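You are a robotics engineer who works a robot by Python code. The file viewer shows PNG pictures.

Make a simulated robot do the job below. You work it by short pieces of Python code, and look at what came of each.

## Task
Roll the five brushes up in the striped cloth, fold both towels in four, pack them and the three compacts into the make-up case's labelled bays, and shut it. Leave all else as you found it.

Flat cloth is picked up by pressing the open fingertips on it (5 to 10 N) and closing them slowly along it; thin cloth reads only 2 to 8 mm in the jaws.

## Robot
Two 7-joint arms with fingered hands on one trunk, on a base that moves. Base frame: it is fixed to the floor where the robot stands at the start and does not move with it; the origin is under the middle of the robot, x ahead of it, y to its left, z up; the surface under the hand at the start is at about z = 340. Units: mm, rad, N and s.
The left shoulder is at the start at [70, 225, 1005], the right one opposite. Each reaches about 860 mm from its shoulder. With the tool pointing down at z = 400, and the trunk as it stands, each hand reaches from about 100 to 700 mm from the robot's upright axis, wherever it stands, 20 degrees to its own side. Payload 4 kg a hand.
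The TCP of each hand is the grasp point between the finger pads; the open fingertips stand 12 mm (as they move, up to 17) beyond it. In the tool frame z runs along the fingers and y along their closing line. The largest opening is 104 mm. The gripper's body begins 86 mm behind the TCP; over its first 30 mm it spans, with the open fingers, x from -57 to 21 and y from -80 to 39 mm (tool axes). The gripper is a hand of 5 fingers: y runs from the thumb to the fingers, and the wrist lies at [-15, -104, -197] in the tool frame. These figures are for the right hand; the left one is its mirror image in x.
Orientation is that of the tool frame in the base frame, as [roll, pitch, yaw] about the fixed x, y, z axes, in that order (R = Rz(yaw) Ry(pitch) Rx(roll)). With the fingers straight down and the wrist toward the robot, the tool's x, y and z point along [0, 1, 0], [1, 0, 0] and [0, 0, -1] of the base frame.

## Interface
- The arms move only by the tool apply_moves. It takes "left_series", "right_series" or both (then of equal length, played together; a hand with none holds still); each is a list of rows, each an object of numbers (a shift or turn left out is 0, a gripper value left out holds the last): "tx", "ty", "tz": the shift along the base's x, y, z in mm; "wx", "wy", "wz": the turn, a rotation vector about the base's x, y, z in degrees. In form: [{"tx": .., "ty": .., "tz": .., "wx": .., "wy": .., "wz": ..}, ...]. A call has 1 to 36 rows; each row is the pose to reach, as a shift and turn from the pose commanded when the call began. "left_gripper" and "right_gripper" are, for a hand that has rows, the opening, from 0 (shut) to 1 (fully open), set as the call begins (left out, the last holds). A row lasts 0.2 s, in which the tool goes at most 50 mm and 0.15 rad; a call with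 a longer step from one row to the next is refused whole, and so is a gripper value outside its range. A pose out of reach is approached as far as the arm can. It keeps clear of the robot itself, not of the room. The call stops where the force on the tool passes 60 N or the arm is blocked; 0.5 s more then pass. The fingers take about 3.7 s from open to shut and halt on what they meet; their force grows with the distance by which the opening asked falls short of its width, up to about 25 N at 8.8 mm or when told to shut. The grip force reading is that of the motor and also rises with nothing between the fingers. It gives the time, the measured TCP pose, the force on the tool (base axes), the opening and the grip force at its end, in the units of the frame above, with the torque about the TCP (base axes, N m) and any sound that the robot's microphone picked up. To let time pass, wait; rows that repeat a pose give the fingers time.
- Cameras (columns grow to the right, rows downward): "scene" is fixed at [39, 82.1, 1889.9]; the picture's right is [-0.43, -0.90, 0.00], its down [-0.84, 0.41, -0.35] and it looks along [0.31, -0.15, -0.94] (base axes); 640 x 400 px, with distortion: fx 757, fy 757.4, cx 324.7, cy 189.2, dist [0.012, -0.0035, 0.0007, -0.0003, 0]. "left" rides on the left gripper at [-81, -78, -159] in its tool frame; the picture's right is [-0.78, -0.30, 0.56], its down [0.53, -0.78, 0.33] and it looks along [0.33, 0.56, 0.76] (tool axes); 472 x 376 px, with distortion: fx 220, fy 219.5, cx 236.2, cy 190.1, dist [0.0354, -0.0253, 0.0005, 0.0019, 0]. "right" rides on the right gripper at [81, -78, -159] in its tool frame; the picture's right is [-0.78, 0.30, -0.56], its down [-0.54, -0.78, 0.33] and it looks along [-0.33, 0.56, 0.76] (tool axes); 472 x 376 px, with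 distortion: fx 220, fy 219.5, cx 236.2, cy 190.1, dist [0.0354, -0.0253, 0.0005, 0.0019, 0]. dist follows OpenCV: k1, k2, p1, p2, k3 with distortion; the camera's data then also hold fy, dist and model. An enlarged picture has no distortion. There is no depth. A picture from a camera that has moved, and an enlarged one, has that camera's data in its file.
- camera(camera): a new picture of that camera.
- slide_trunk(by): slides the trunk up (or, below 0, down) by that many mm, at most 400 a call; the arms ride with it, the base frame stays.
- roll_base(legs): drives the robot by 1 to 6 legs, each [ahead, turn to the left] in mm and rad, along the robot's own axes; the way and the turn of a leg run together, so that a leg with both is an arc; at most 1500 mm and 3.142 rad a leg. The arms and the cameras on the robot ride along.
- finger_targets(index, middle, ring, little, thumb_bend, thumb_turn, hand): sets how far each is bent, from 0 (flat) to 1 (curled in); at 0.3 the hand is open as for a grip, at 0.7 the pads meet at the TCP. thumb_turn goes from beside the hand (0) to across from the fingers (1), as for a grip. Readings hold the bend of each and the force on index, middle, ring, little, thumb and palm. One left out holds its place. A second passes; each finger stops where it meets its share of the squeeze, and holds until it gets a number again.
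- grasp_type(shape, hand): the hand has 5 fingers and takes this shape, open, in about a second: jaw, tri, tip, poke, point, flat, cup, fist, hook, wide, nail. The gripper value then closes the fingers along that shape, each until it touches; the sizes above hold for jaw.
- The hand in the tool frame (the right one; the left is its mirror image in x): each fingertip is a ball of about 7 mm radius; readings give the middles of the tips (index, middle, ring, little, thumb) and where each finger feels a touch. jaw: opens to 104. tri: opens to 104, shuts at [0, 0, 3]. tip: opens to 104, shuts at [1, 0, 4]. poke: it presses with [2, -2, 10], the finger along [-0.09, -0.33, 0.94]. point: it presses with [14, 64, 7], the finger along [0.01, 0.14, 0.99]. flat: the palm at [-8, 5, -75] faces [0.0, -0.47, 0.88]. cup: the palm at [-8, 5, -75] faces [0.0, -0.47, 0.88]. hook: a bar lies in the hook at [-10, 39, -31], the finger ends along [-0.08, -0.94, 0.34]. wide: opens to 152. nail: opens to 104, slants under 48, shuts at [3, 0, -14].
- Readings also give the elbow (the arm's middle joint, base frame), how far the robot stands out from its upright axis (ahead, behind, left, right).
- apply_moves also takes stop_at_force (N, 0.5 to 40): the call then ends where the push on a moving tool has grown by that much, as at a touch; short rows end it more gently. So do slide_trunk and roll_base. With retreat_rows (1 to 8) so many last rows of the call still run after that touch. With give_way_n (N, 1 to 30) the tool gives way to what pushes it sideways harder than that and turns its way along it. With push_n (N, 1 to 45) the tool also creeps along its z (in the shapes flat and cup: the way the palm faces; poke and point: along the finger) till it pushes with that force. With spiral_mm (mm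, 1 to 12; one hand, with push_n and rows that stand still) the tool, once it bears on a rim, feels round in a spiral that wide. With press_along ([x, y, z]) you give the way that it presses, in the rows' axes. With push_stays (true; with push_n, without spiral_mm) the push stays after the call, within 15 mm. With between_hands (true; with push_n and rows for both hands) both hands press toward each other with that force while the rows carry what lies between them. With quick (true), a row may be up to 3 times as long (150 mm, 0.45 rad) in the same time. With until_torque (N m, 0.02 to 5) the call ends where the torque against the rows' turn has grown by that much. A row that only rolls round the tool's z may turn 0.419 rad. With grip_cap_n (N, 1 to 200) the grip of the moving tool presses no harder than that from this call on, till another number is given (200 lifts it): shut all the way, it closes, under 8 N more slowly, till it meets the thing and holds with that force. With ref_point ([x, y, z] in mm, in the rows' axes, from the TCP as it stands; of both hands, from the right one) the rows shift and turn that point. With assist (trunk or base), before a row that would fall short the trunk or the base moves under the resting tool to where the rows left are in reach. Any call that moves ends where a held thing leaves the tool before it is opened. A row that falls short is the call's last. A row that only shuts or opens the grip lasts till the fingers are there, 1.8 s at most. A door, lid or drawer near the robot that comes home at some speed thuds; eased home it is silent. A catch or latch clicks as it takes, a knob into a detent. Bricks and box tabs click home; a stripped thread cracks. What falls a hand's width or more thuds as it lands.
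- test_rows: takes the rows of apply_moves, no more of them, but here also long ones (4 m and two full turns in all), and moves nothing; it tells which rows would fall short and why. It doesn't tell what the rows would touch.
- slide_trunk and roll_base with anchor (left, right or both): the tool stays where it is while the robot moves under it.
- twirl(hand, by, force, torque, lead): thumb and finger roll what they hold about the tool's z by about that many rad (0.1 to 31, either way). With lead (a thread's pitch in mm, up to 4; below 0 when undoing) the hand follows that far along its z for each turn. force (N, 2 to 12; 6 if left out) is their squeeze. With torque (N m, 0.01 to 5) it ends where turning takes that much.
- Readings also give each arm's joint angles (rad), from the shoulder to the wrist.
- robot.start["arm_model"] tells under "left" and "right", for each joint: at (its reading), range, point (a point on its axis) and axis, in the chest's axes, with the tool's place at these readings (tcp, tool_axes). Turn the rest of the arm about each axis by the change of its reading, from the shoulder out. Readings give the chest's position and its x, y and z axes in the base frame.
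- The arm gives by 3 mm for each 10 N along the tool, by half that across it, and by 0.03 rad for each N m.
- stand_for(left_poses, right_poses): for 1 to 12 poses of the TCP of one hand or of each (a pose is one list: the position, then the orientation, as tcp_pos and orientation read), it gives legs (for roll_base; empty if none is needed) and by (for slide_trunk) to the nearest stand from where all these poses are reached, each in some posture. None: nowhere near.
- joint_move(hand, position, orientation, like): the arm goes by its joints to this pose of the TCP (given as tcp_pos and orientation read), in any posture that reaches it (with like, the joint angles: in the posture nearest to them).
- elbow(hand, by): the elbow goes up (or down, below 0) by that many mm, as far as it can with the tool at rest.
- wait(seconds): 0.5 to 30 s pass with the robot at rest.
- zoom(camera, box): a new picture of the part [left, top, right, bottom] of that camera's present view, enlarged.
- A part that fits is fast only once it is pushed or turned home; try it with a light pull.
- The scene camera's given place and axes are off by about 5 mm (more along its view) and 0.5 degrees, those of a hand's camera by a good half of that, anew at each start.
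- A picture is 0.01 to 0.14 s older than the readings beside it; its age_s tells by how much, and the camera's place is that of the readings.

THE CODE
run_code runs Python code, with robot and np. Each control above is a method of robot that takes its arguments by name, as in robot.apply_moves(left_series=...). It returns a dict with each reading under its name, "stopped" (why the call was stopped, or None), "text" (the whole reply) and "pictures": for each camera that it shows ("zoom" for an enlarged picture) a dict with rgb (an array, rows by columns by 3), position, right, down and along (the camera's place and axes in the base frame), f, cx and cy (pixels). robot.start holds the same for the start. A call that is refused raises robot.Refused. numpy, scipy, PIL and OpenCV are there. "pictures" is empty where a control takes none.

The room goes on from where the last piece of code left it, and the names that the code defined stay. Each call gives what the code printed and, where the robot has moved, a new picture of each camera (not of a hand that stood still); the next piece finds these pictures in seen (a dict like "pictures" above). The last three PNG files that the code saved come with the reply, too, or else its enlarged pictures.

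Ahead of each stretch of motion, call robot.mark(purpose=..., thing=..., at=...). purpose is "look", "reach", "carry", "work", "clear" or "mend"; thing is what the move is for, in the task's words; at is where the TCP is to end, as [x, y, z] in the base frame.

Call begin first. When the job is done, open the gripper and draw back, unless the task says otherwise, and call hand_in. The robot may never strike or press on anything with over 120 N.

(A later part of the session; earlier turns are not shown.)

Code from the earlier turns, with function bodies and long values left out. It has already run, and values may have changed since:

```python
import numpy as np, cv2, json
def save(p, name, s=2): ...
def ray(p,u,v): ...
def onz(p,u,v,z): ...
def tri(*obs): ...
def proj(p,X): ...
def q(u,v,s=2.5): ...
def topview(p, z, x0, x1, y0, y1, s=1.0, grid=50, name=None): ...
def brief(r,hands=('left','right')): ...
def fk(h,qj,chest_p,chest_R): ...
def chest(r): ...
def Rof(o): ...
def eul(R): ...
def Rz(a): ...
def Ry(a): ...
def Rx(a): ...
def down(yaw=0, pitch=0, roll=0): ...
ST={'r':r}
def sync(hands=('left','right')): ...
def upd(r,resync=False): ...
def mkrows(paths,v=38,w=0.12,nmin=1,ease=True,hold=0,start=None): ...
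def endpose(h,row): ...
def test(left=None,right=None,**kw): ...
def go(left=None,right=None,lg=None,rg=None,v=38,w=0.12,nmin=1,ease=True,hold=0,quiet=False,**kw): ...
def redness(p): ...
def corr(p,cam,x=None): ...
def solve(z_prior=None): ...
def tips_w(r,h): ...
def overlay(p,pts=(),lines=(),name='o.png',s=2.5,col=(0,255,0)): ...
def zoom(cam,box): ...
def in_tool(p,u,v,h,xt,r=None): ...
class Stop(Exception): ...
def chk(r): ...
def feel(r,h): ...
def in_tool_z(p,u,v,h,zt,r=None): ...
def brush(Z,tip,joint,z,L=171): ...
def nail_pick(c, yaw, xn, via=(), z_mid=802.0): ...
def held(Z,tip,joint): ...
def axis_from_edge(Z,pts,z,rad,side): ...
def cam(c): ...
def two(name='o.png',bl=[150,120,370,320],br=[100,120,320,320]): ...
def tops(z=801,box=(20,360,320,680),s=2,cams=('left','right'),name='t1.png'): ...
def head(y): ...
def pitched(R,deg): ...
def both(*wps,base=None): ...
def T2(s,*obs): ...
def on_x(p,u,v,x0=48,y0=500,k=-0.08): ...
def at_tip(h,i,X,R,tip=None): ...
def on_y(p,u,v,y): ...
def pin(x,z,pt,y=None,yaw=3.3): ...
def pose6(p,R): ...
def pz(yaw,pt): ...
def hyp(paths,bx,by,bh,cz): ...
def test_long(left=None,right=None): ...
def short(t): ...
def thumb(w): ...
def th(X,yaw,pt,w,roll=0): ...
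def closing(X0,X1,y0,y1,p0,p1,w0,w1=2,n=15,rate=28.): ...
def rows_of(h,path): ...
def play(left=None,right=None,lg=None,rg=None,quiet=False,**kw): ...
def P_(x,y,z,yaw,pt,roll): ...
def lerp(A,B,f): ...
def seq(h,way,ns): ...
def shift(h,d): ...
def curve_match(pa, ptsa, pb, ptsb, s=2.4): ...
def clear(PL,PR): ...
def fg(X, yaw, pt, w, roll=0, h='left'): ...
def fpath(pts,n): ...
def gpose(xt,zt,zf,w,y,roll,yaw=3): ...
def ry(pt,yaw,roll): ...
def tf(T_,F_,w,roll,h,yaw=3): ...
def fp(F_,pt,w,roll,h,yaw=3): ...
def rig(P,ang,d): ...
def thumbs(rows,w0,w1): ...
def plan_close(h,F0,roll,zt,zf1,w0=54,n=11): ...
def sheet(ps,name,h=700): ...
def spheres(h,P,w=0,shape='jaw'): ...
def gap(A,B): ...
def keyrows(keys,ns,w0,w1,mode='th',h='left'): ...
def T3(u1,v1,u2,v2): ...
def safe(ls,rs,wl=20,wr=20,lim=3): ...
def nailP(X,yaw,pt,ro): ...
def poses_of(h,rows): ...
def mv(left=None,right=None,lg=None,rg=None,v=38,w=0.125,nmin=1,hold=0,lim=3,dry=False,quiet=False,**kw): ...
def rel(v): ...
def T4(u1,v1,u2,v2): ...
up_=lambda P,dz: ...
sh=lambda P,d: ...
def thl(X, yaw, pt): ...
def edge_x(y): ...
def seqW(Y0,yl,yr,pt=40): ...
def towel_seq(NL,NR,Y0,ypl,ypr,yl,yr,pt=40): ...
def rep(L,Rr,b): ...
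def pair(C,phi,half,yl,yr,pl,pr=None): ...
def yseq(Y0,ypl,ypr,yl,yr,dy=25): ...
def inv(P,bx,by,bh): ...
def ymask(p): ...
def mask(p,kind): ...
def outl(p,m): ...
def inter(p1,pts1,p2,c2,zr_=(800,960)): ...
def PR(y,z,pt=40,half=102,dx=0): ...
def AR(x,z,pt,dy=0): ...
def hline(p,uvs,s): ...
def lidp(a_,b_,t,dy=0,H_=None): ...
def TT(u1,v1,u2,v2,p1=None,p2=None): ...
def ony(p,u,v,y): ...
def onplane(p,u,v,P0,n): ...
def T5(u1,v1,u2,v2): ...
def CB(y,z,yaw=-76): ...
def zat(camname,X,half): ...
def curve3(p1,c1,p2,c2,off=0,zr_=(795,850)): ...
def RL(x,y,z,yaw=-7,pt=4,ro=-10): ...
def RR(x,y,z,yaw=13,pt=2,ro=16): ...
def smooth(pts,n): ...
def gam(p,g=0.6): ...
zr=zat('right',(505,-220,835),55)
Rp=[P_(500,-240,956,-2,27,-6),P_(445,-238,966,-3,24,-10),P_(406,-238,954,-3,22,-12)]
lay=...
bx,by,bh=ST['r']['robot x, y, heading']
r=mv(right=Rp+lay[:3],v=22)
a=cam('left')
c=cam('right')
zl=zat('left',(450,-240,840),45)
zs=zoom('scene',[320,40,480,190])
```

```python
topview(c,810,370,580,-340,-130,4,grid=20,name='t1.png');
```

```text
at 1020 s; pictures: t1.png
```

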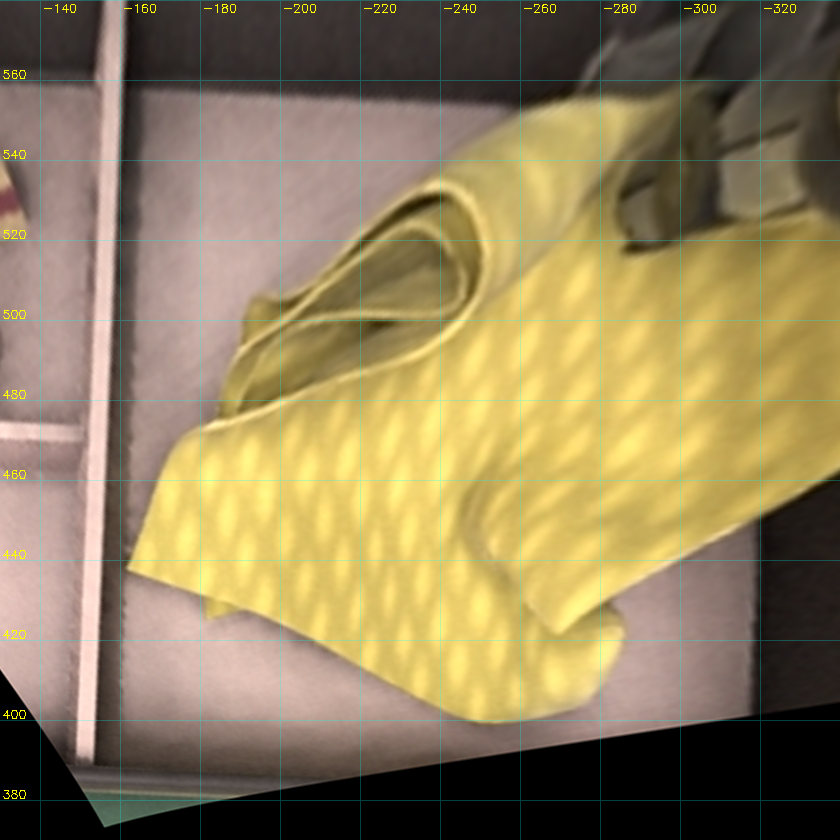

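View /workdir/runs/start0/z2.png

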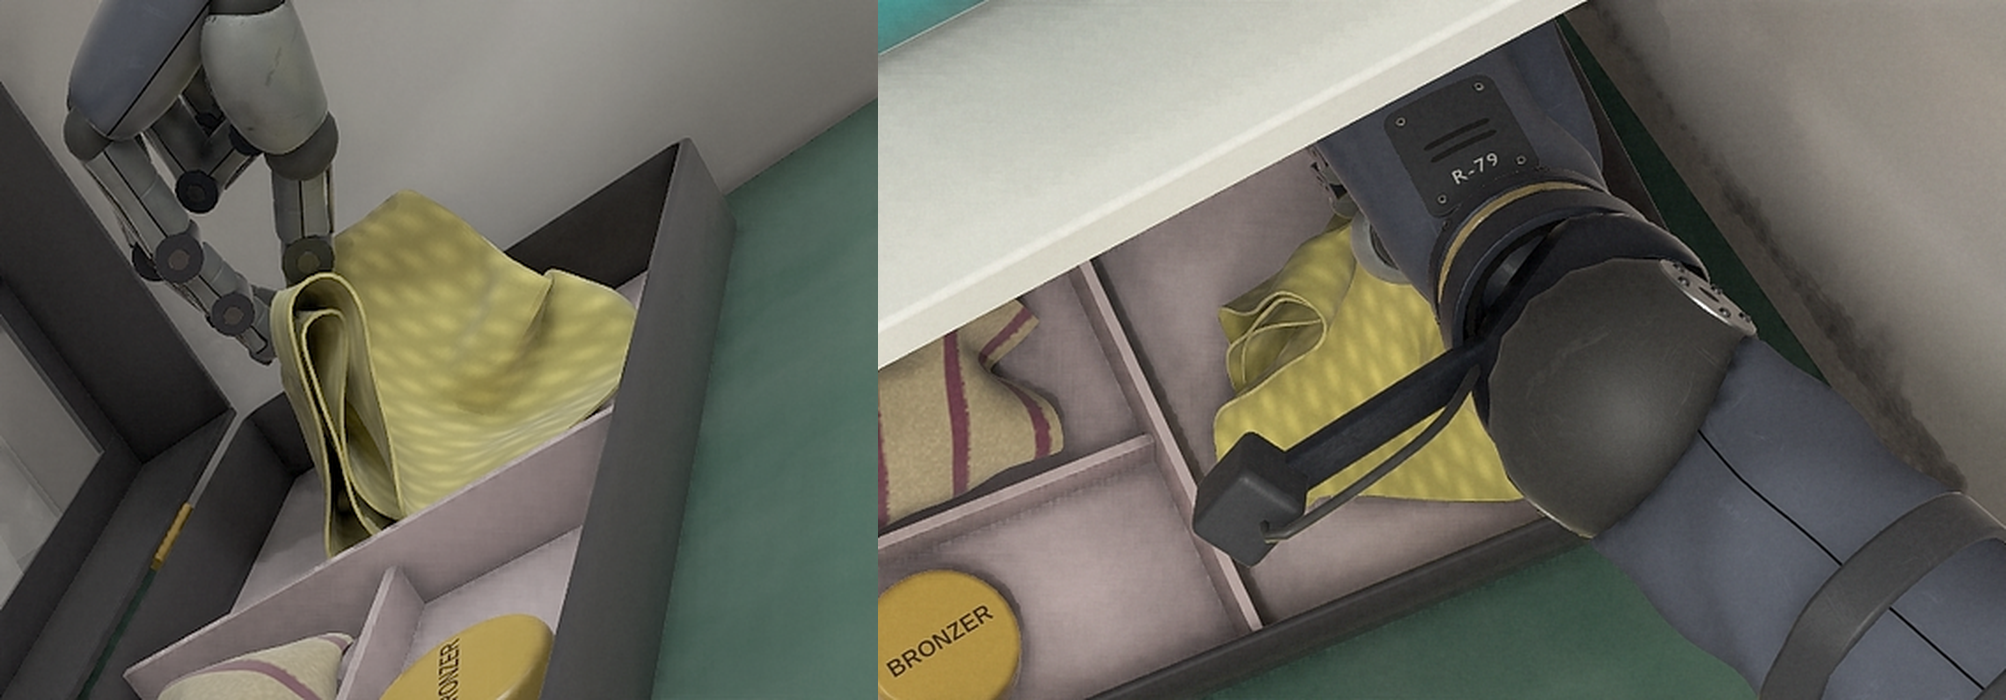

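```python
r=mv(right=[P_(508,-240,858,-6,13,-8),P_(519,-241,836,-8,11,-6),P_(519,-241,824,-8,10,-6)],v=16); feel(r,'right'); print(tips_w(r,'right').round(1)[[0,1,4]])
a=cam('left'); c=cam('right'); 
zl=zat('left',(480,-240,825),40); zr=zat('right',(470,-235,815),125); sheet([gam(zl,.75),gam(zr,1)],'z2.png')
topview(c,812,370,580,-340,-130,4,grid=20,name='t1.png');
```

```text
rows 6 gap 296 zmin {'right': 813} reach True
t 1021.6 stopped: None | base [-271.5, 167.9, -0.012] chest [-270.0, 168.7, 1185.9]
  right pos [519.6, -240.2, 825.0] ori [2.964, 0.103, 1.43] F [-0.8, -1.0, 4.7] w 0.0 gf 18.2 elbow [87.0, -180.0, 1084.0]
  forces [0.0, 0.1, 0.1, 0.0, 0.0, 0.0] touch None w 0.0 gf 18.2
[[ 525.  -232.7  820.5]
 [ 523.4 -247.4  821. ]
 [ 510.7 -240.3  819.7]]
at 1022 s; pictures: scene, right, z2.png, t1.png
```

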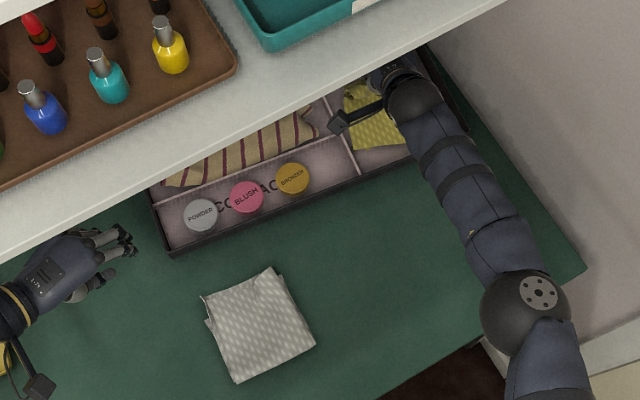

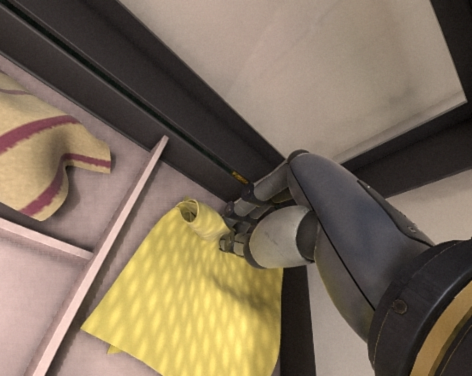

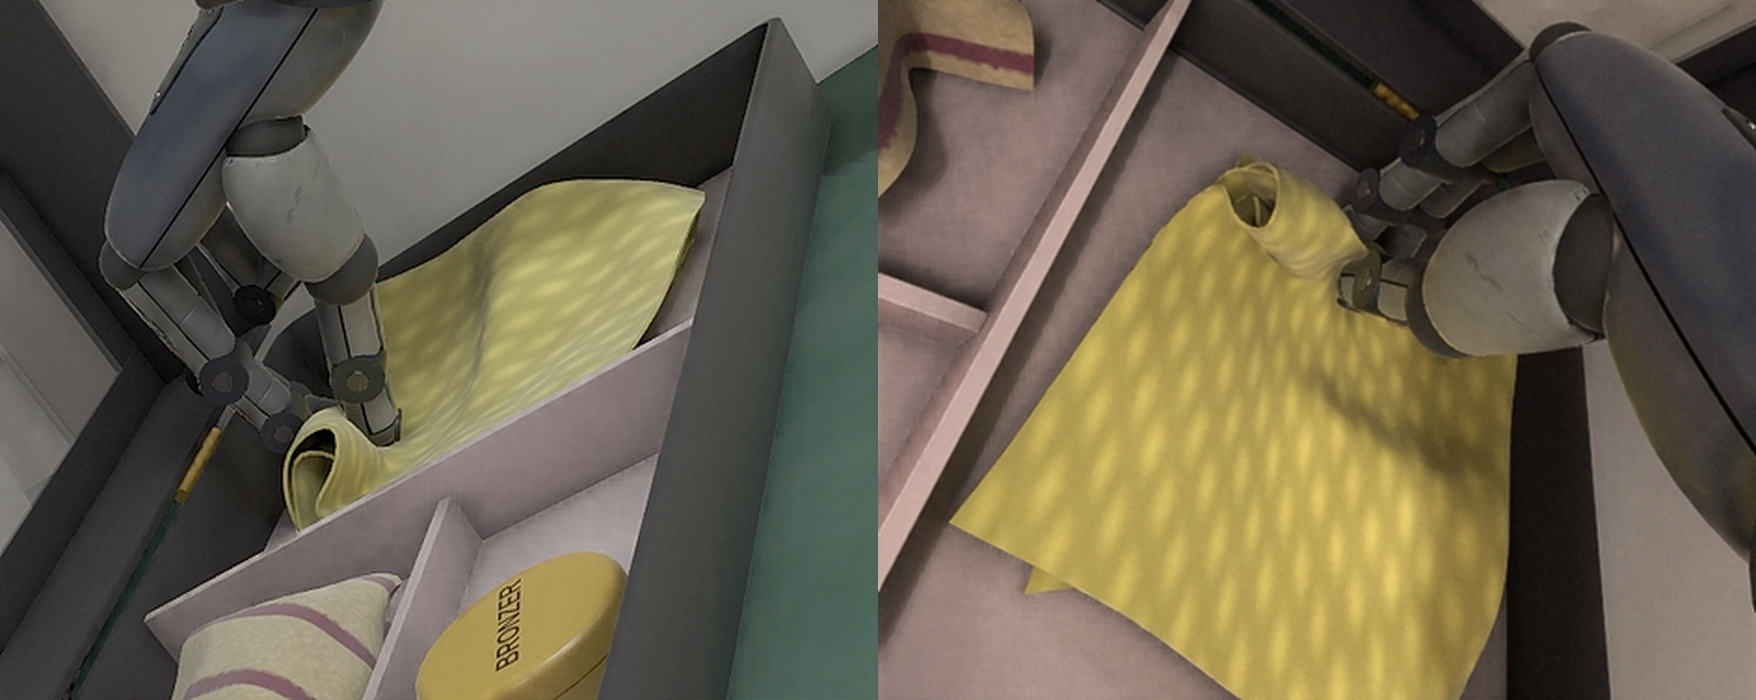

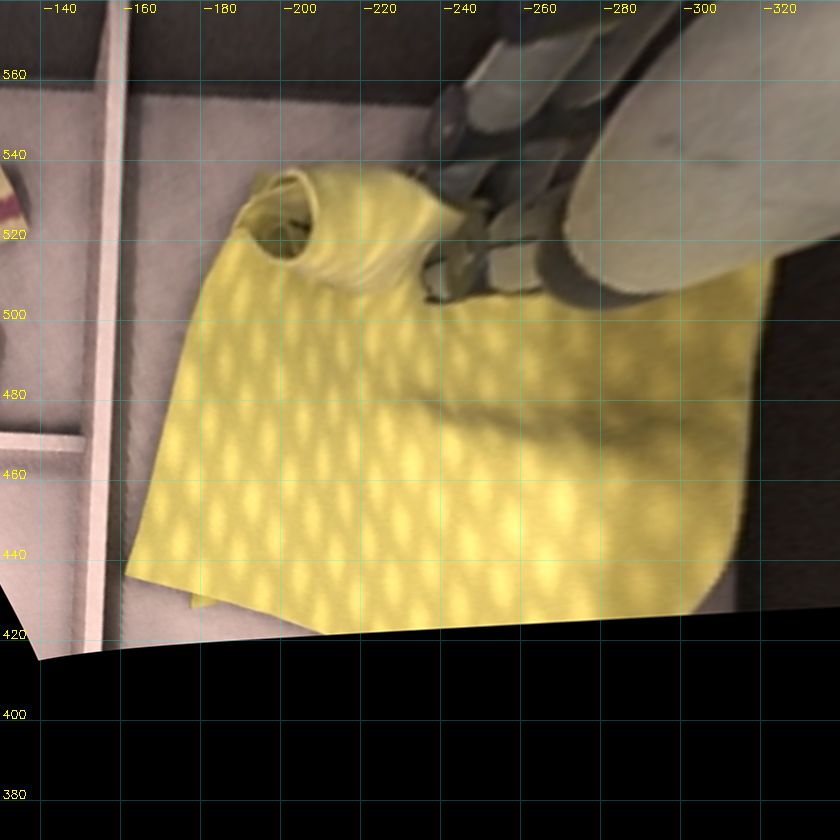

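```python
robot.mark(purpose='clear',thing='yellow towel',at=[500,-225,900])
T0=np.array([511,-240.3,819.7])
R2,ws=keyrows([(T0,-8,10,-6),(T0+[0,0,5],-8,15,-6),(T0+[15,-1,12],-8,20,-6),(T0+[19,-1,24],-8,22,-6),(T0+[6,2,52],-7,22,-6),(T0+[-30,12,72],-6,22,-6)],[2,2,1,1,1],0,14)
for P,w in zip(R2,ws):
    S_=spheres('right',P,w); S_=S_[[i for i in range(len(S_)) if not 14<=i<28]]; lo=S_[S_[:,2]-S_[:,3]<841]
    print(P[0].round(0), round((lo[:,0]+lo[:,3]).max()) if len(lo) else None, round((S_[:,0]+S_[:,3]).max()))
t=test_long(right=R2); print(t); assert 'every row' in t
r=play(right=R2,rg=14/104)
a=cam('left'); c=cam('right'); 
zl=zat('left',(480,-240,825),40); zr=zat('right',(470,-235,815),110); sheet([gam(zl,.75),gam(zr,1)],'z2.png')
topview(c,812,370,580,-340,-130,4,grid=20,name='t1.png');
```

```text
[ 521. -241.  827.] 545 555
[ 523. -241.  831.] 549 557
[ 532. -242.  835.] 555 565
[ 539. -242.  840.] 562 570
[ 543. -242.  852.] 538 572
[ 530. -239.  880.] None 559
[ 494. -229.  900.] None 523
every row is in reach
t 1024.2 stopped: None | base [-271.5, 167.9, -0.012] chest [-269.3, 168.1, 1185.8]
  right pos [493.6, -228.3, 899.9] ori [2.754, 0.105, 1.463] F [1.4, -1.8, 2.5] w 15.6 gf 0.0 elbow [25.0, -281.0, 1098.0]
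at 1024 s; pictures: scene, right, z2.png, t1.png
```

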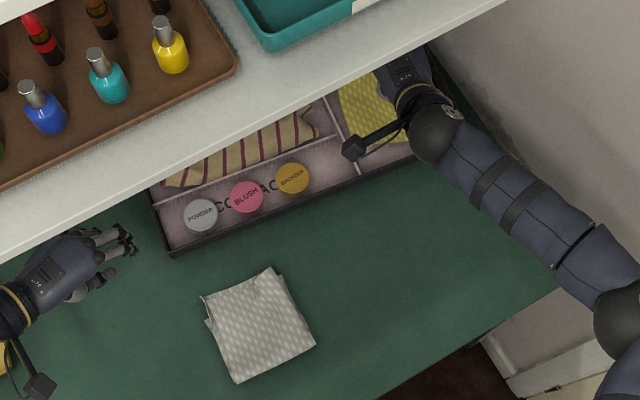

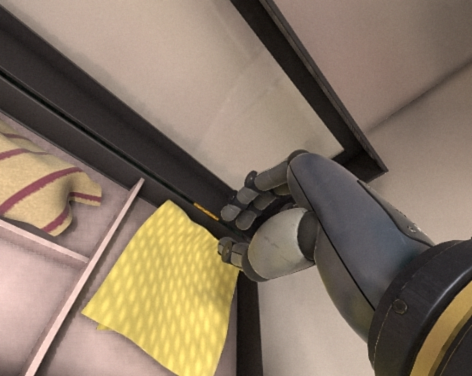

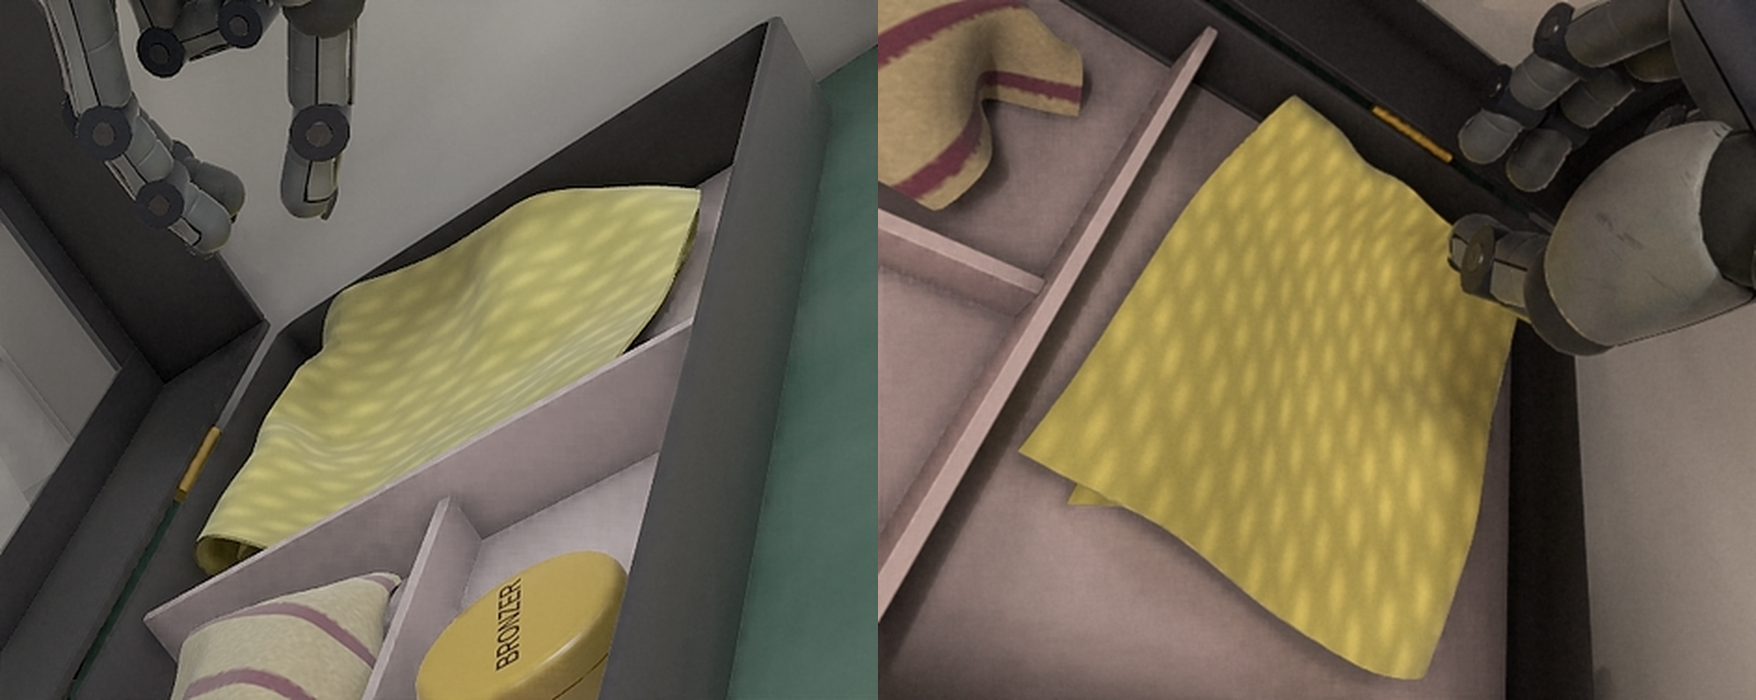

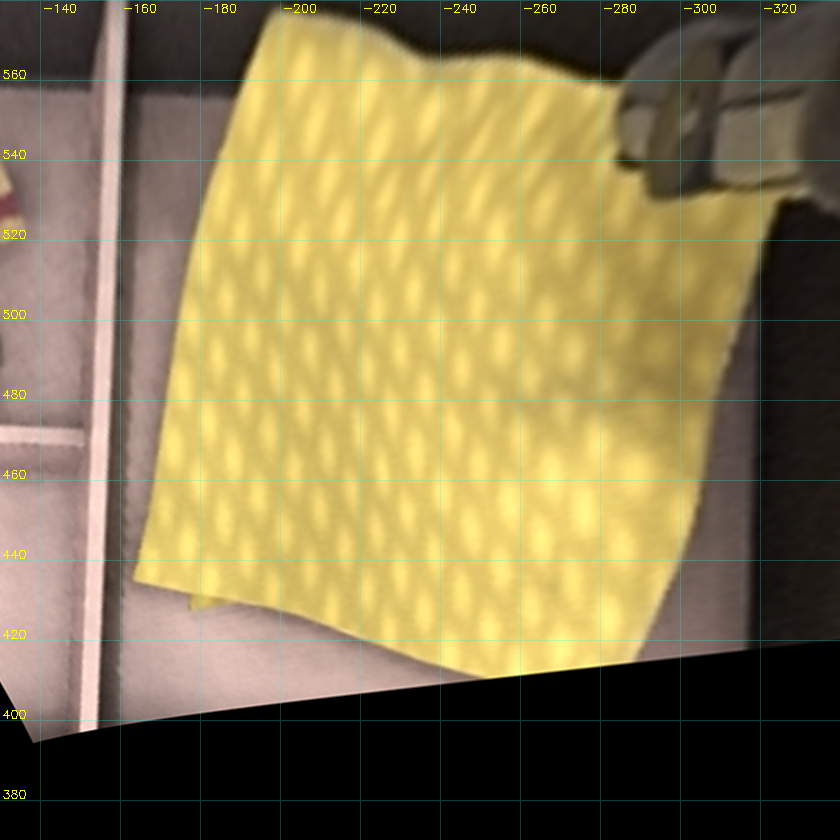

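```python
zs=zoom('scene',[185,255,335,395]); zl=zat('left',(280,80,808),75)
topview(zs,808,165,345,-10,170,5,grid=20,name='t1.png'); save(zl,'z1.png',2)
```

```text
at 1024 s; pictures: t1.png, z1.png
```

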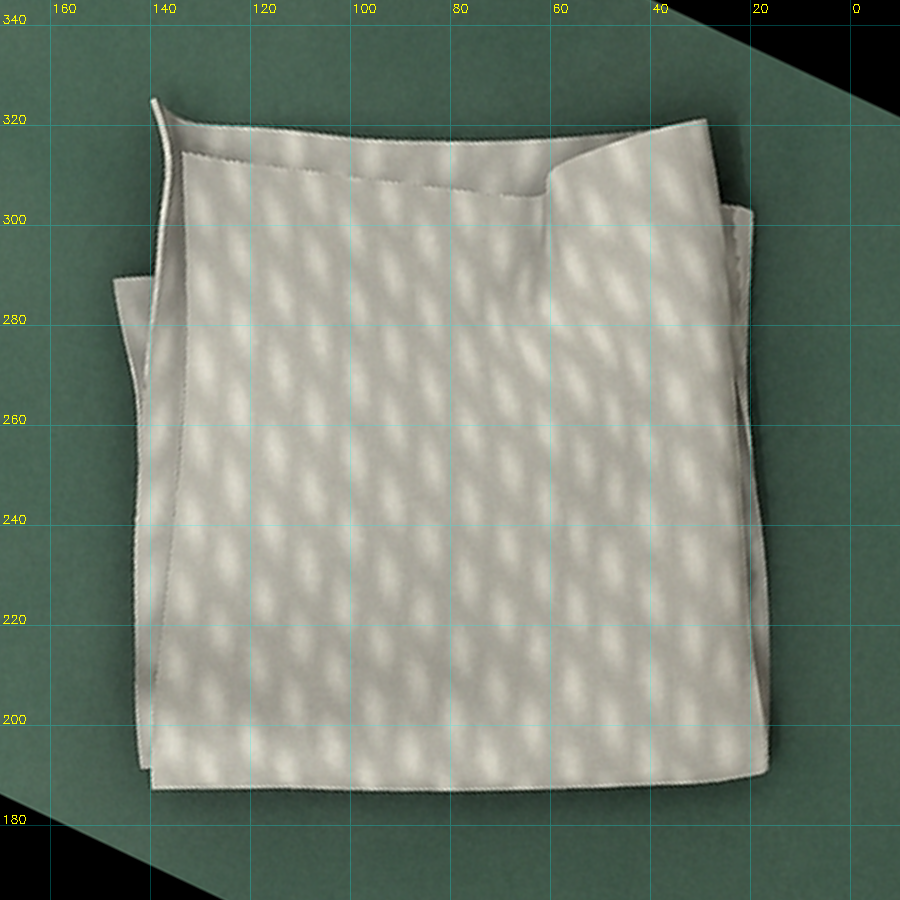

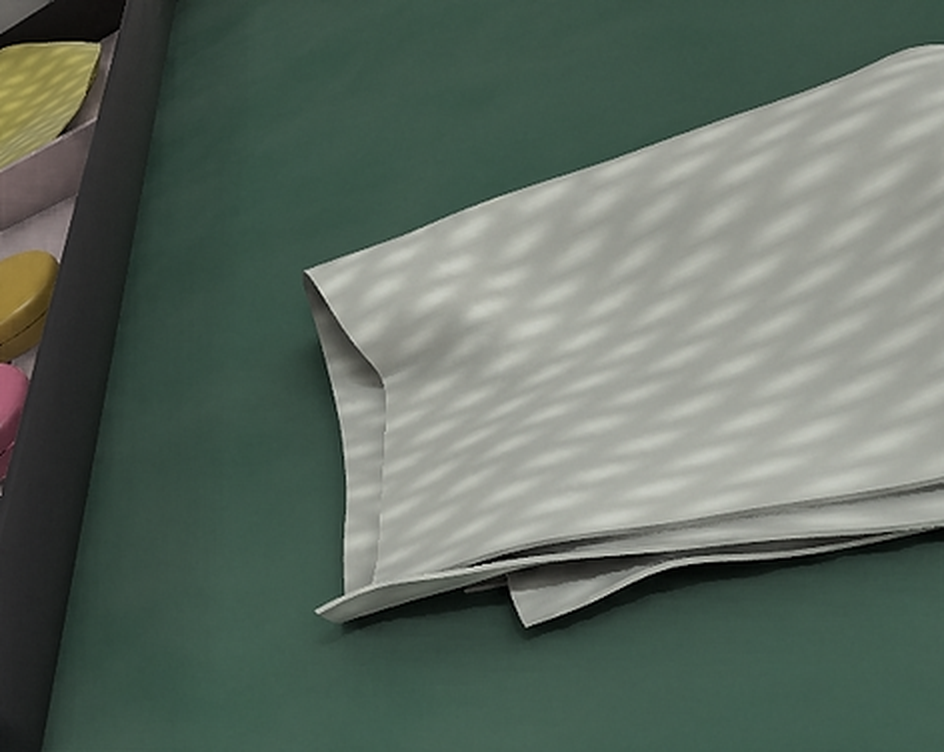

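```python
robot.mark(purpose='reach',thing='white towel',at=[204,79,816])
Rp=[P_(420,-150,905,-4,18,-6),P_(280,20,885,0,10,-3),th((180,77,845),0,6,40,0),th((177.5,79,826),0,6,40,0),th((177.5,79,811),0,6,40,0)]
r=mv(right=Rp,rg=40/104,v=34); print(tips_w(r,'right').round(1)[[0,1,4]]); feel(r,'right')
zr=zat('right',(240,85,812),110); zl=zat('left',(250,80,815),70); sheet([zl,zr],'z1.png')
```

```text
rows 16 gap 162 zmin {'right': 804} reach True
t 1028.4 stopped: None | base [-271.5, 167.9, -0.012] chest [-269.5, 168.1, 1185.8]
  right pos [205.4, 79.2, 816.9] ori [3.035, 0.0, 1.564] F [0.1, 0.4, 1.0] w 40.0 gf 0.0 elbow [15.0, -239.0, 1015.0]
[[232.8  87.9 815.8]
 [232.8  69.6 815.4]
 [177.7  78.9 811. ]]
  forces [0.0, 0.0, 0.0, 0.0, 0.1, 0.0] touch None w 40.0 gf 0.0
at 1028 s; pictures: scene, right, z1.png
```

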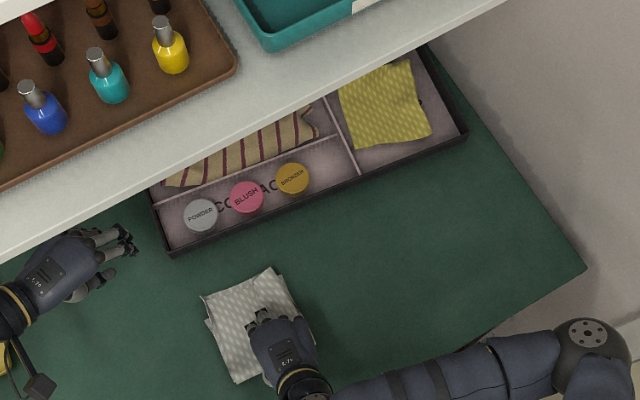

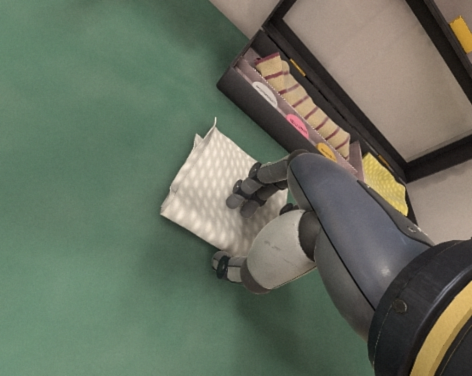

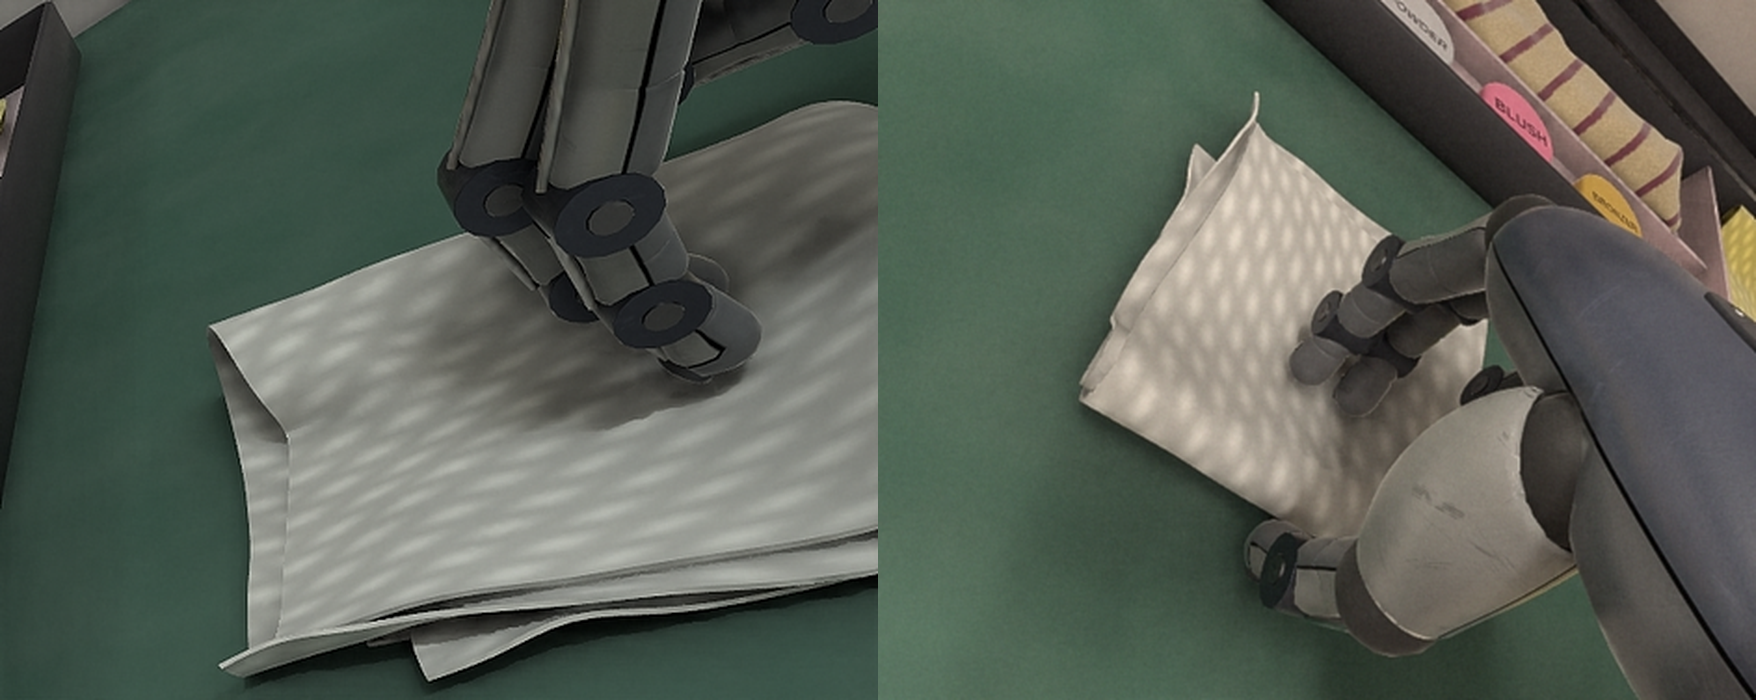

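```python
Rr,ws=keyrows([((177.5,79,811),0,6,0),((177.5,79,810.6),0,3.6,0),((179,79,810.6),0,6.2,0),((195,79,811),0,13,0),((195,79,811),0,13,0)],[1,3,4,2],40,0)
r=play(right=Rr,rg=0,grip_cap_n=18); print(tips_w(r,'right').round(1)[[0,1,4]]); feel(r,'right')
zr=zat('right',(240,85,812),110); zl=zat('left',(250,80,815),70); sheet([zl,zr],'z1.png')
```

```text
t 1030.9 stopped: None | base [-271.5, 167.9, -0.012] chest [-269.8, 168.1, 1185.8]
  right pos [202.6, 78.7, 816.5] ori [2.918, 0.003, 1.565] F [-1.0, -2.5, 1.3] w 0.0 gf 17.7 elbow [6.0, -240.0, 1005.0]
[[206.1  87.9 813.5]
 [206.6  67.7 813.1]
 [191.9  76.4 810. ]]
  forces [0.0, 0.0, 0.0, 0.1, 0.0, 0.0] touch None w 0.0 gf 17.7
at 1031 s; pictures: scene, right, z1.png
```

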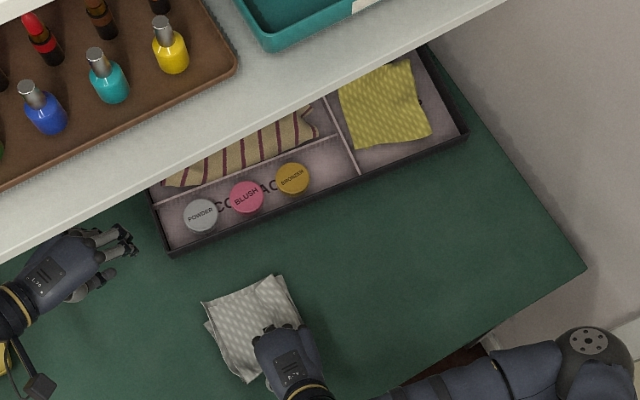

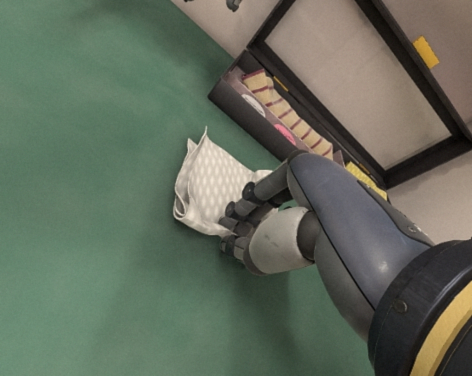

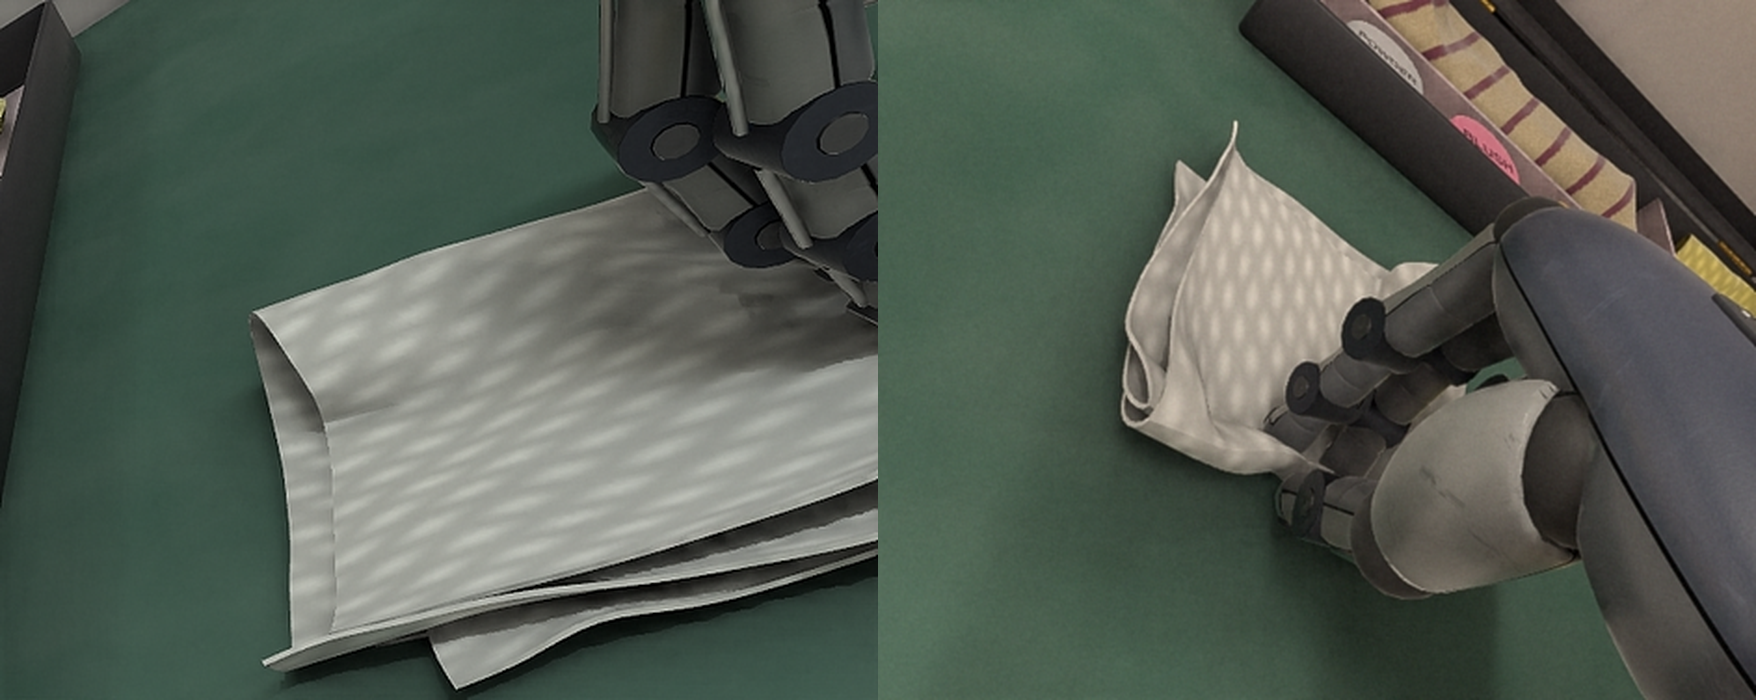

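```python
robot.mark(purpose='carry',thing='white towel',at=[508,-238,838])
r=mv(right=[P_(209,79,840,0,16,0),P_(240,79,876,0,22,-2)],v=16); feel(r,'right')
zl=zat('left',(262,80,840),80); zr=zat('right',(255,85,835),110); sheet([zl,zr],'z1.png')
```

```text
rows 7 gap 162 zmin {'right': 811} reach True
t 1033.3 stopped: None | base [-271.5, 167.9, -0.012] chest [-269.5, 168.0, 1186.2]
  right pos [240.6, 78.5, 876.5] ori [2.761, 0.036, 1.564] F [-1.0, -1.7, -0.1] w 0.0 gf 17.9 elbow [23.0, -237.0, 1023.0]
  forces [0.0, 0.0, 0.0, 0.0, 0.0, 0.0] touch None w 0.0 gf 17.9
at 1034 s; pictures: scene, right, z1.png
```

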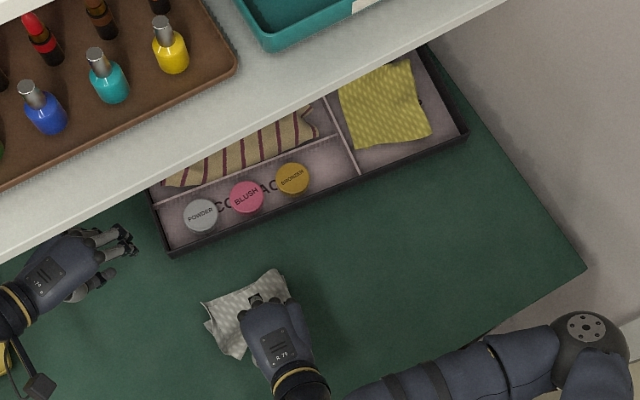

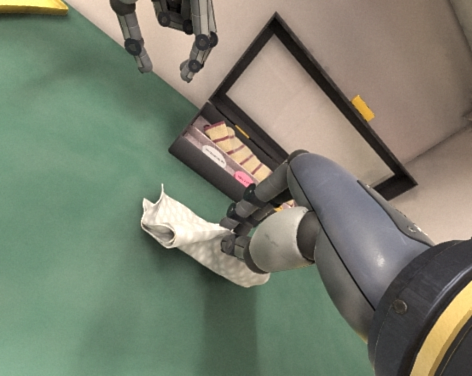

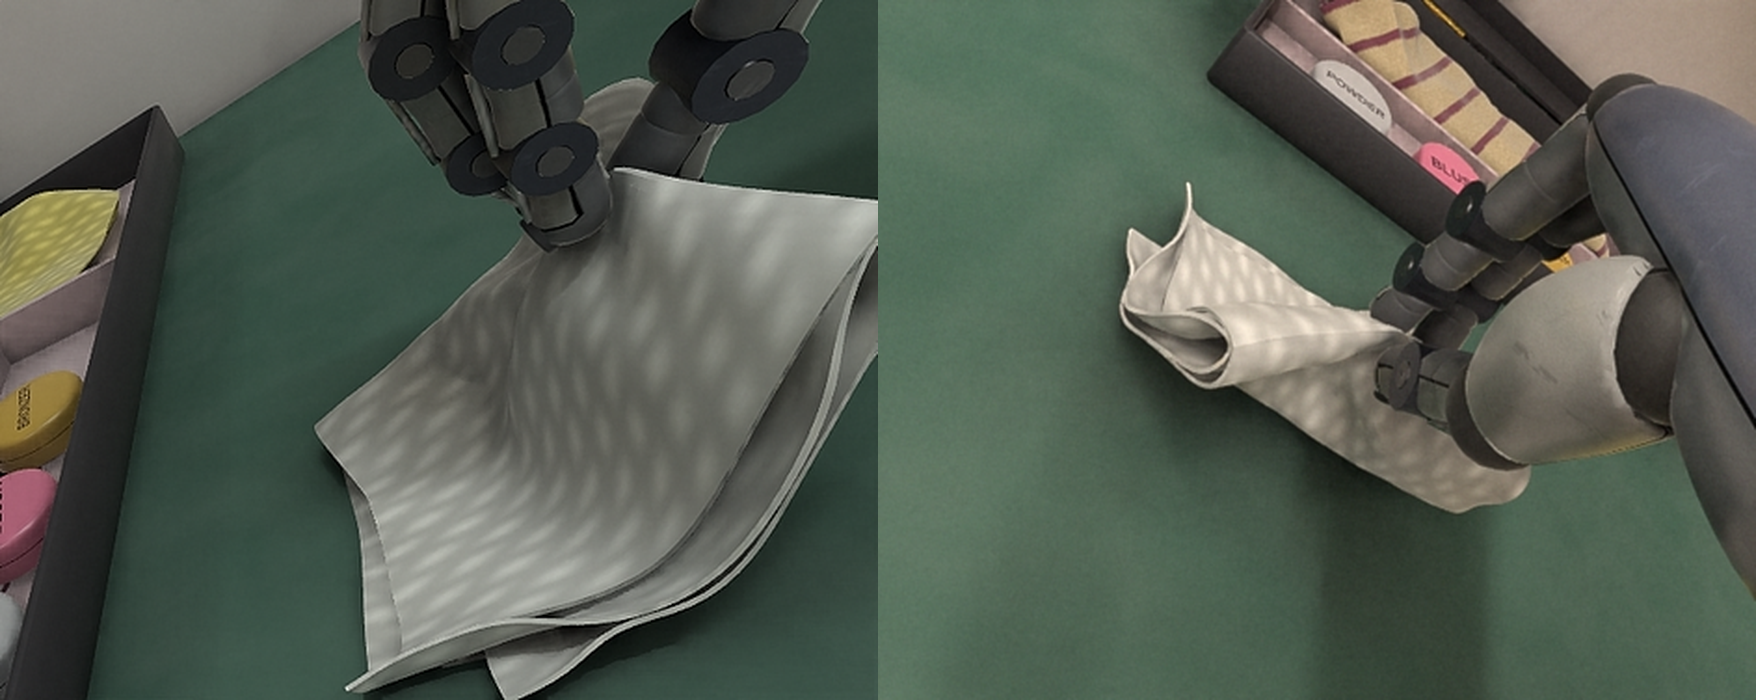

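```python
r=mv(right=[P_(272,76,915,0,23,-4),P_(288,66,946,-1,23,-6)],v=16); feel(r,'right')
zl=zat('left',(290,66,890),95); zr=zat('right',(290,66,900),115); sheet([zl,zr],'z1.png')
```

```text
rows 7 gap 138 zmin {'right': 870} reach True
t 1038.3 stopped: None | base [-271.5, 167.9, -0.012] chest [-269.4, 168.2, 1185.9]
  right pos [288.5, 65.6, 946.2] ori [2.743, 0.108, 1.552] F [0.1, -1.0, 0.6] w 0.0 gf 18.5 elbow [49.0, -233.0, 1062.0]
  forces [0.1, 0.0, 0.0, 0.0, 0.1, 0.0] touch None w 0.0 gf 18.5
at 1039 s; pictures: scene, right, z1.png
```

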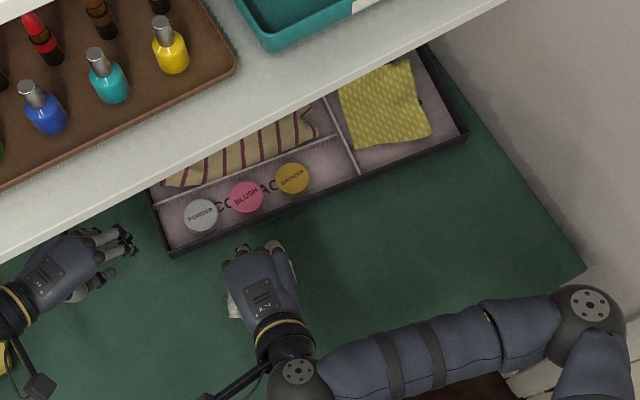

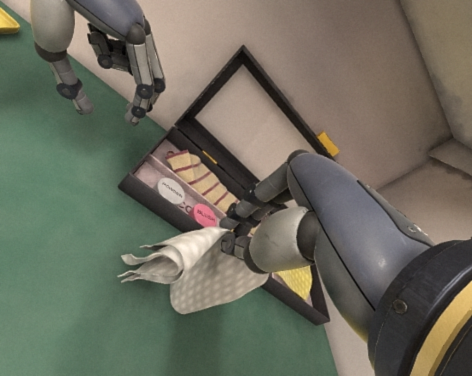

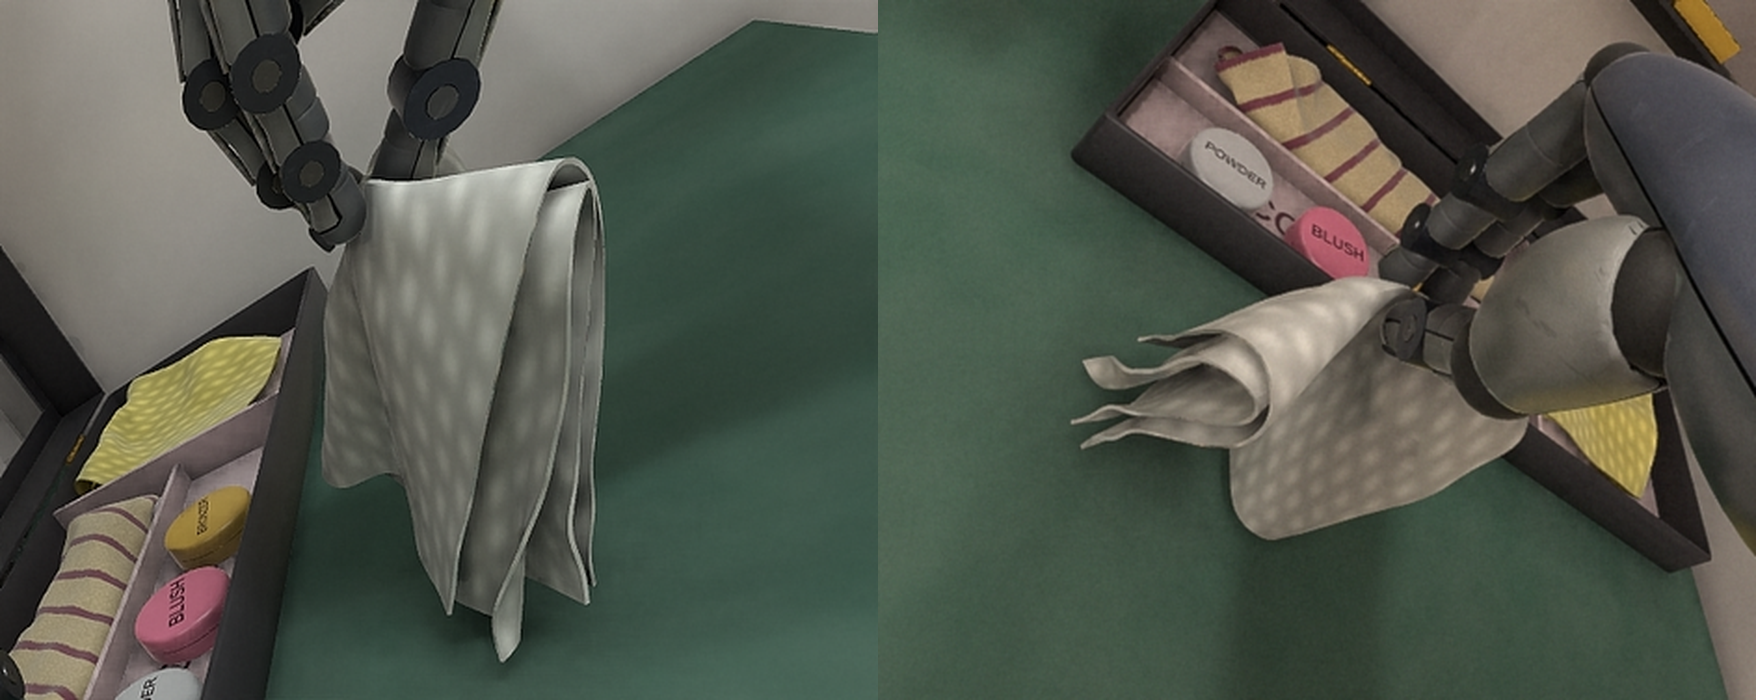

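```python
print([TT(*p) for p in ((449,613,1140,340),(502,661,1084,360),(588,603,1072,422),(595,585,1081,448))])
Rp=[P_(305,35,972,-2,23,-8),P_(360,-100,982,-3,23,-11),P_(402,-210,980,-4,23,-12),P_(410,-236,966,-4,22,-12)]
lay=[P_(414,-238,950,-4,22,-12),P_(446,-238,930,-4,19,-10),P_(482,-238,898,-5,16,-8)]
r=mv(right=Rp+lay,v=26); feel(r,'right')
a=cam('left'); c=cam('right'); 
zl=zat('left',(460,-240,845),45); zr=zat('right',(450,-235,830),125); sheet([gam(zl,.75),gam(zr,1)],'z2.png')
topview(c,818,370,580,-340,-130,4,grid=20,name='t1.png');
```

```text
[(array([313.4,  98.7, 825.7]), [0.8, 0.8]), (array([305. , 110.1, 810.9]), [1.1, 1.1]), (array([279.3, 105.1, 818.6]), [0.7, 0.7]), (array([275.4,  97.4, 816.6]), [0.8, 0.8])]
rows 19 gap 146 zmin {'right': 886} reach True
t 1043.5 stopped: None | base [-271.5, 167.9, -0.012] chest [-269.4, 168.0, 1184.9]
  right pos [482.5, -238.2, 898.7] ori [2.863, 0.141, 1.478] F [-0.9, -0.4, 1.1] w 0.0 gf 18.0 elbow [29.0, -281.0, 1107.0]
  forces [0.0, 0.1, 0.0, 0.1, 0.0, 0.0] touch None w 0.0 gf 18.0
at 1043 s; pictures: scene, right, z2.png, t1.png
```

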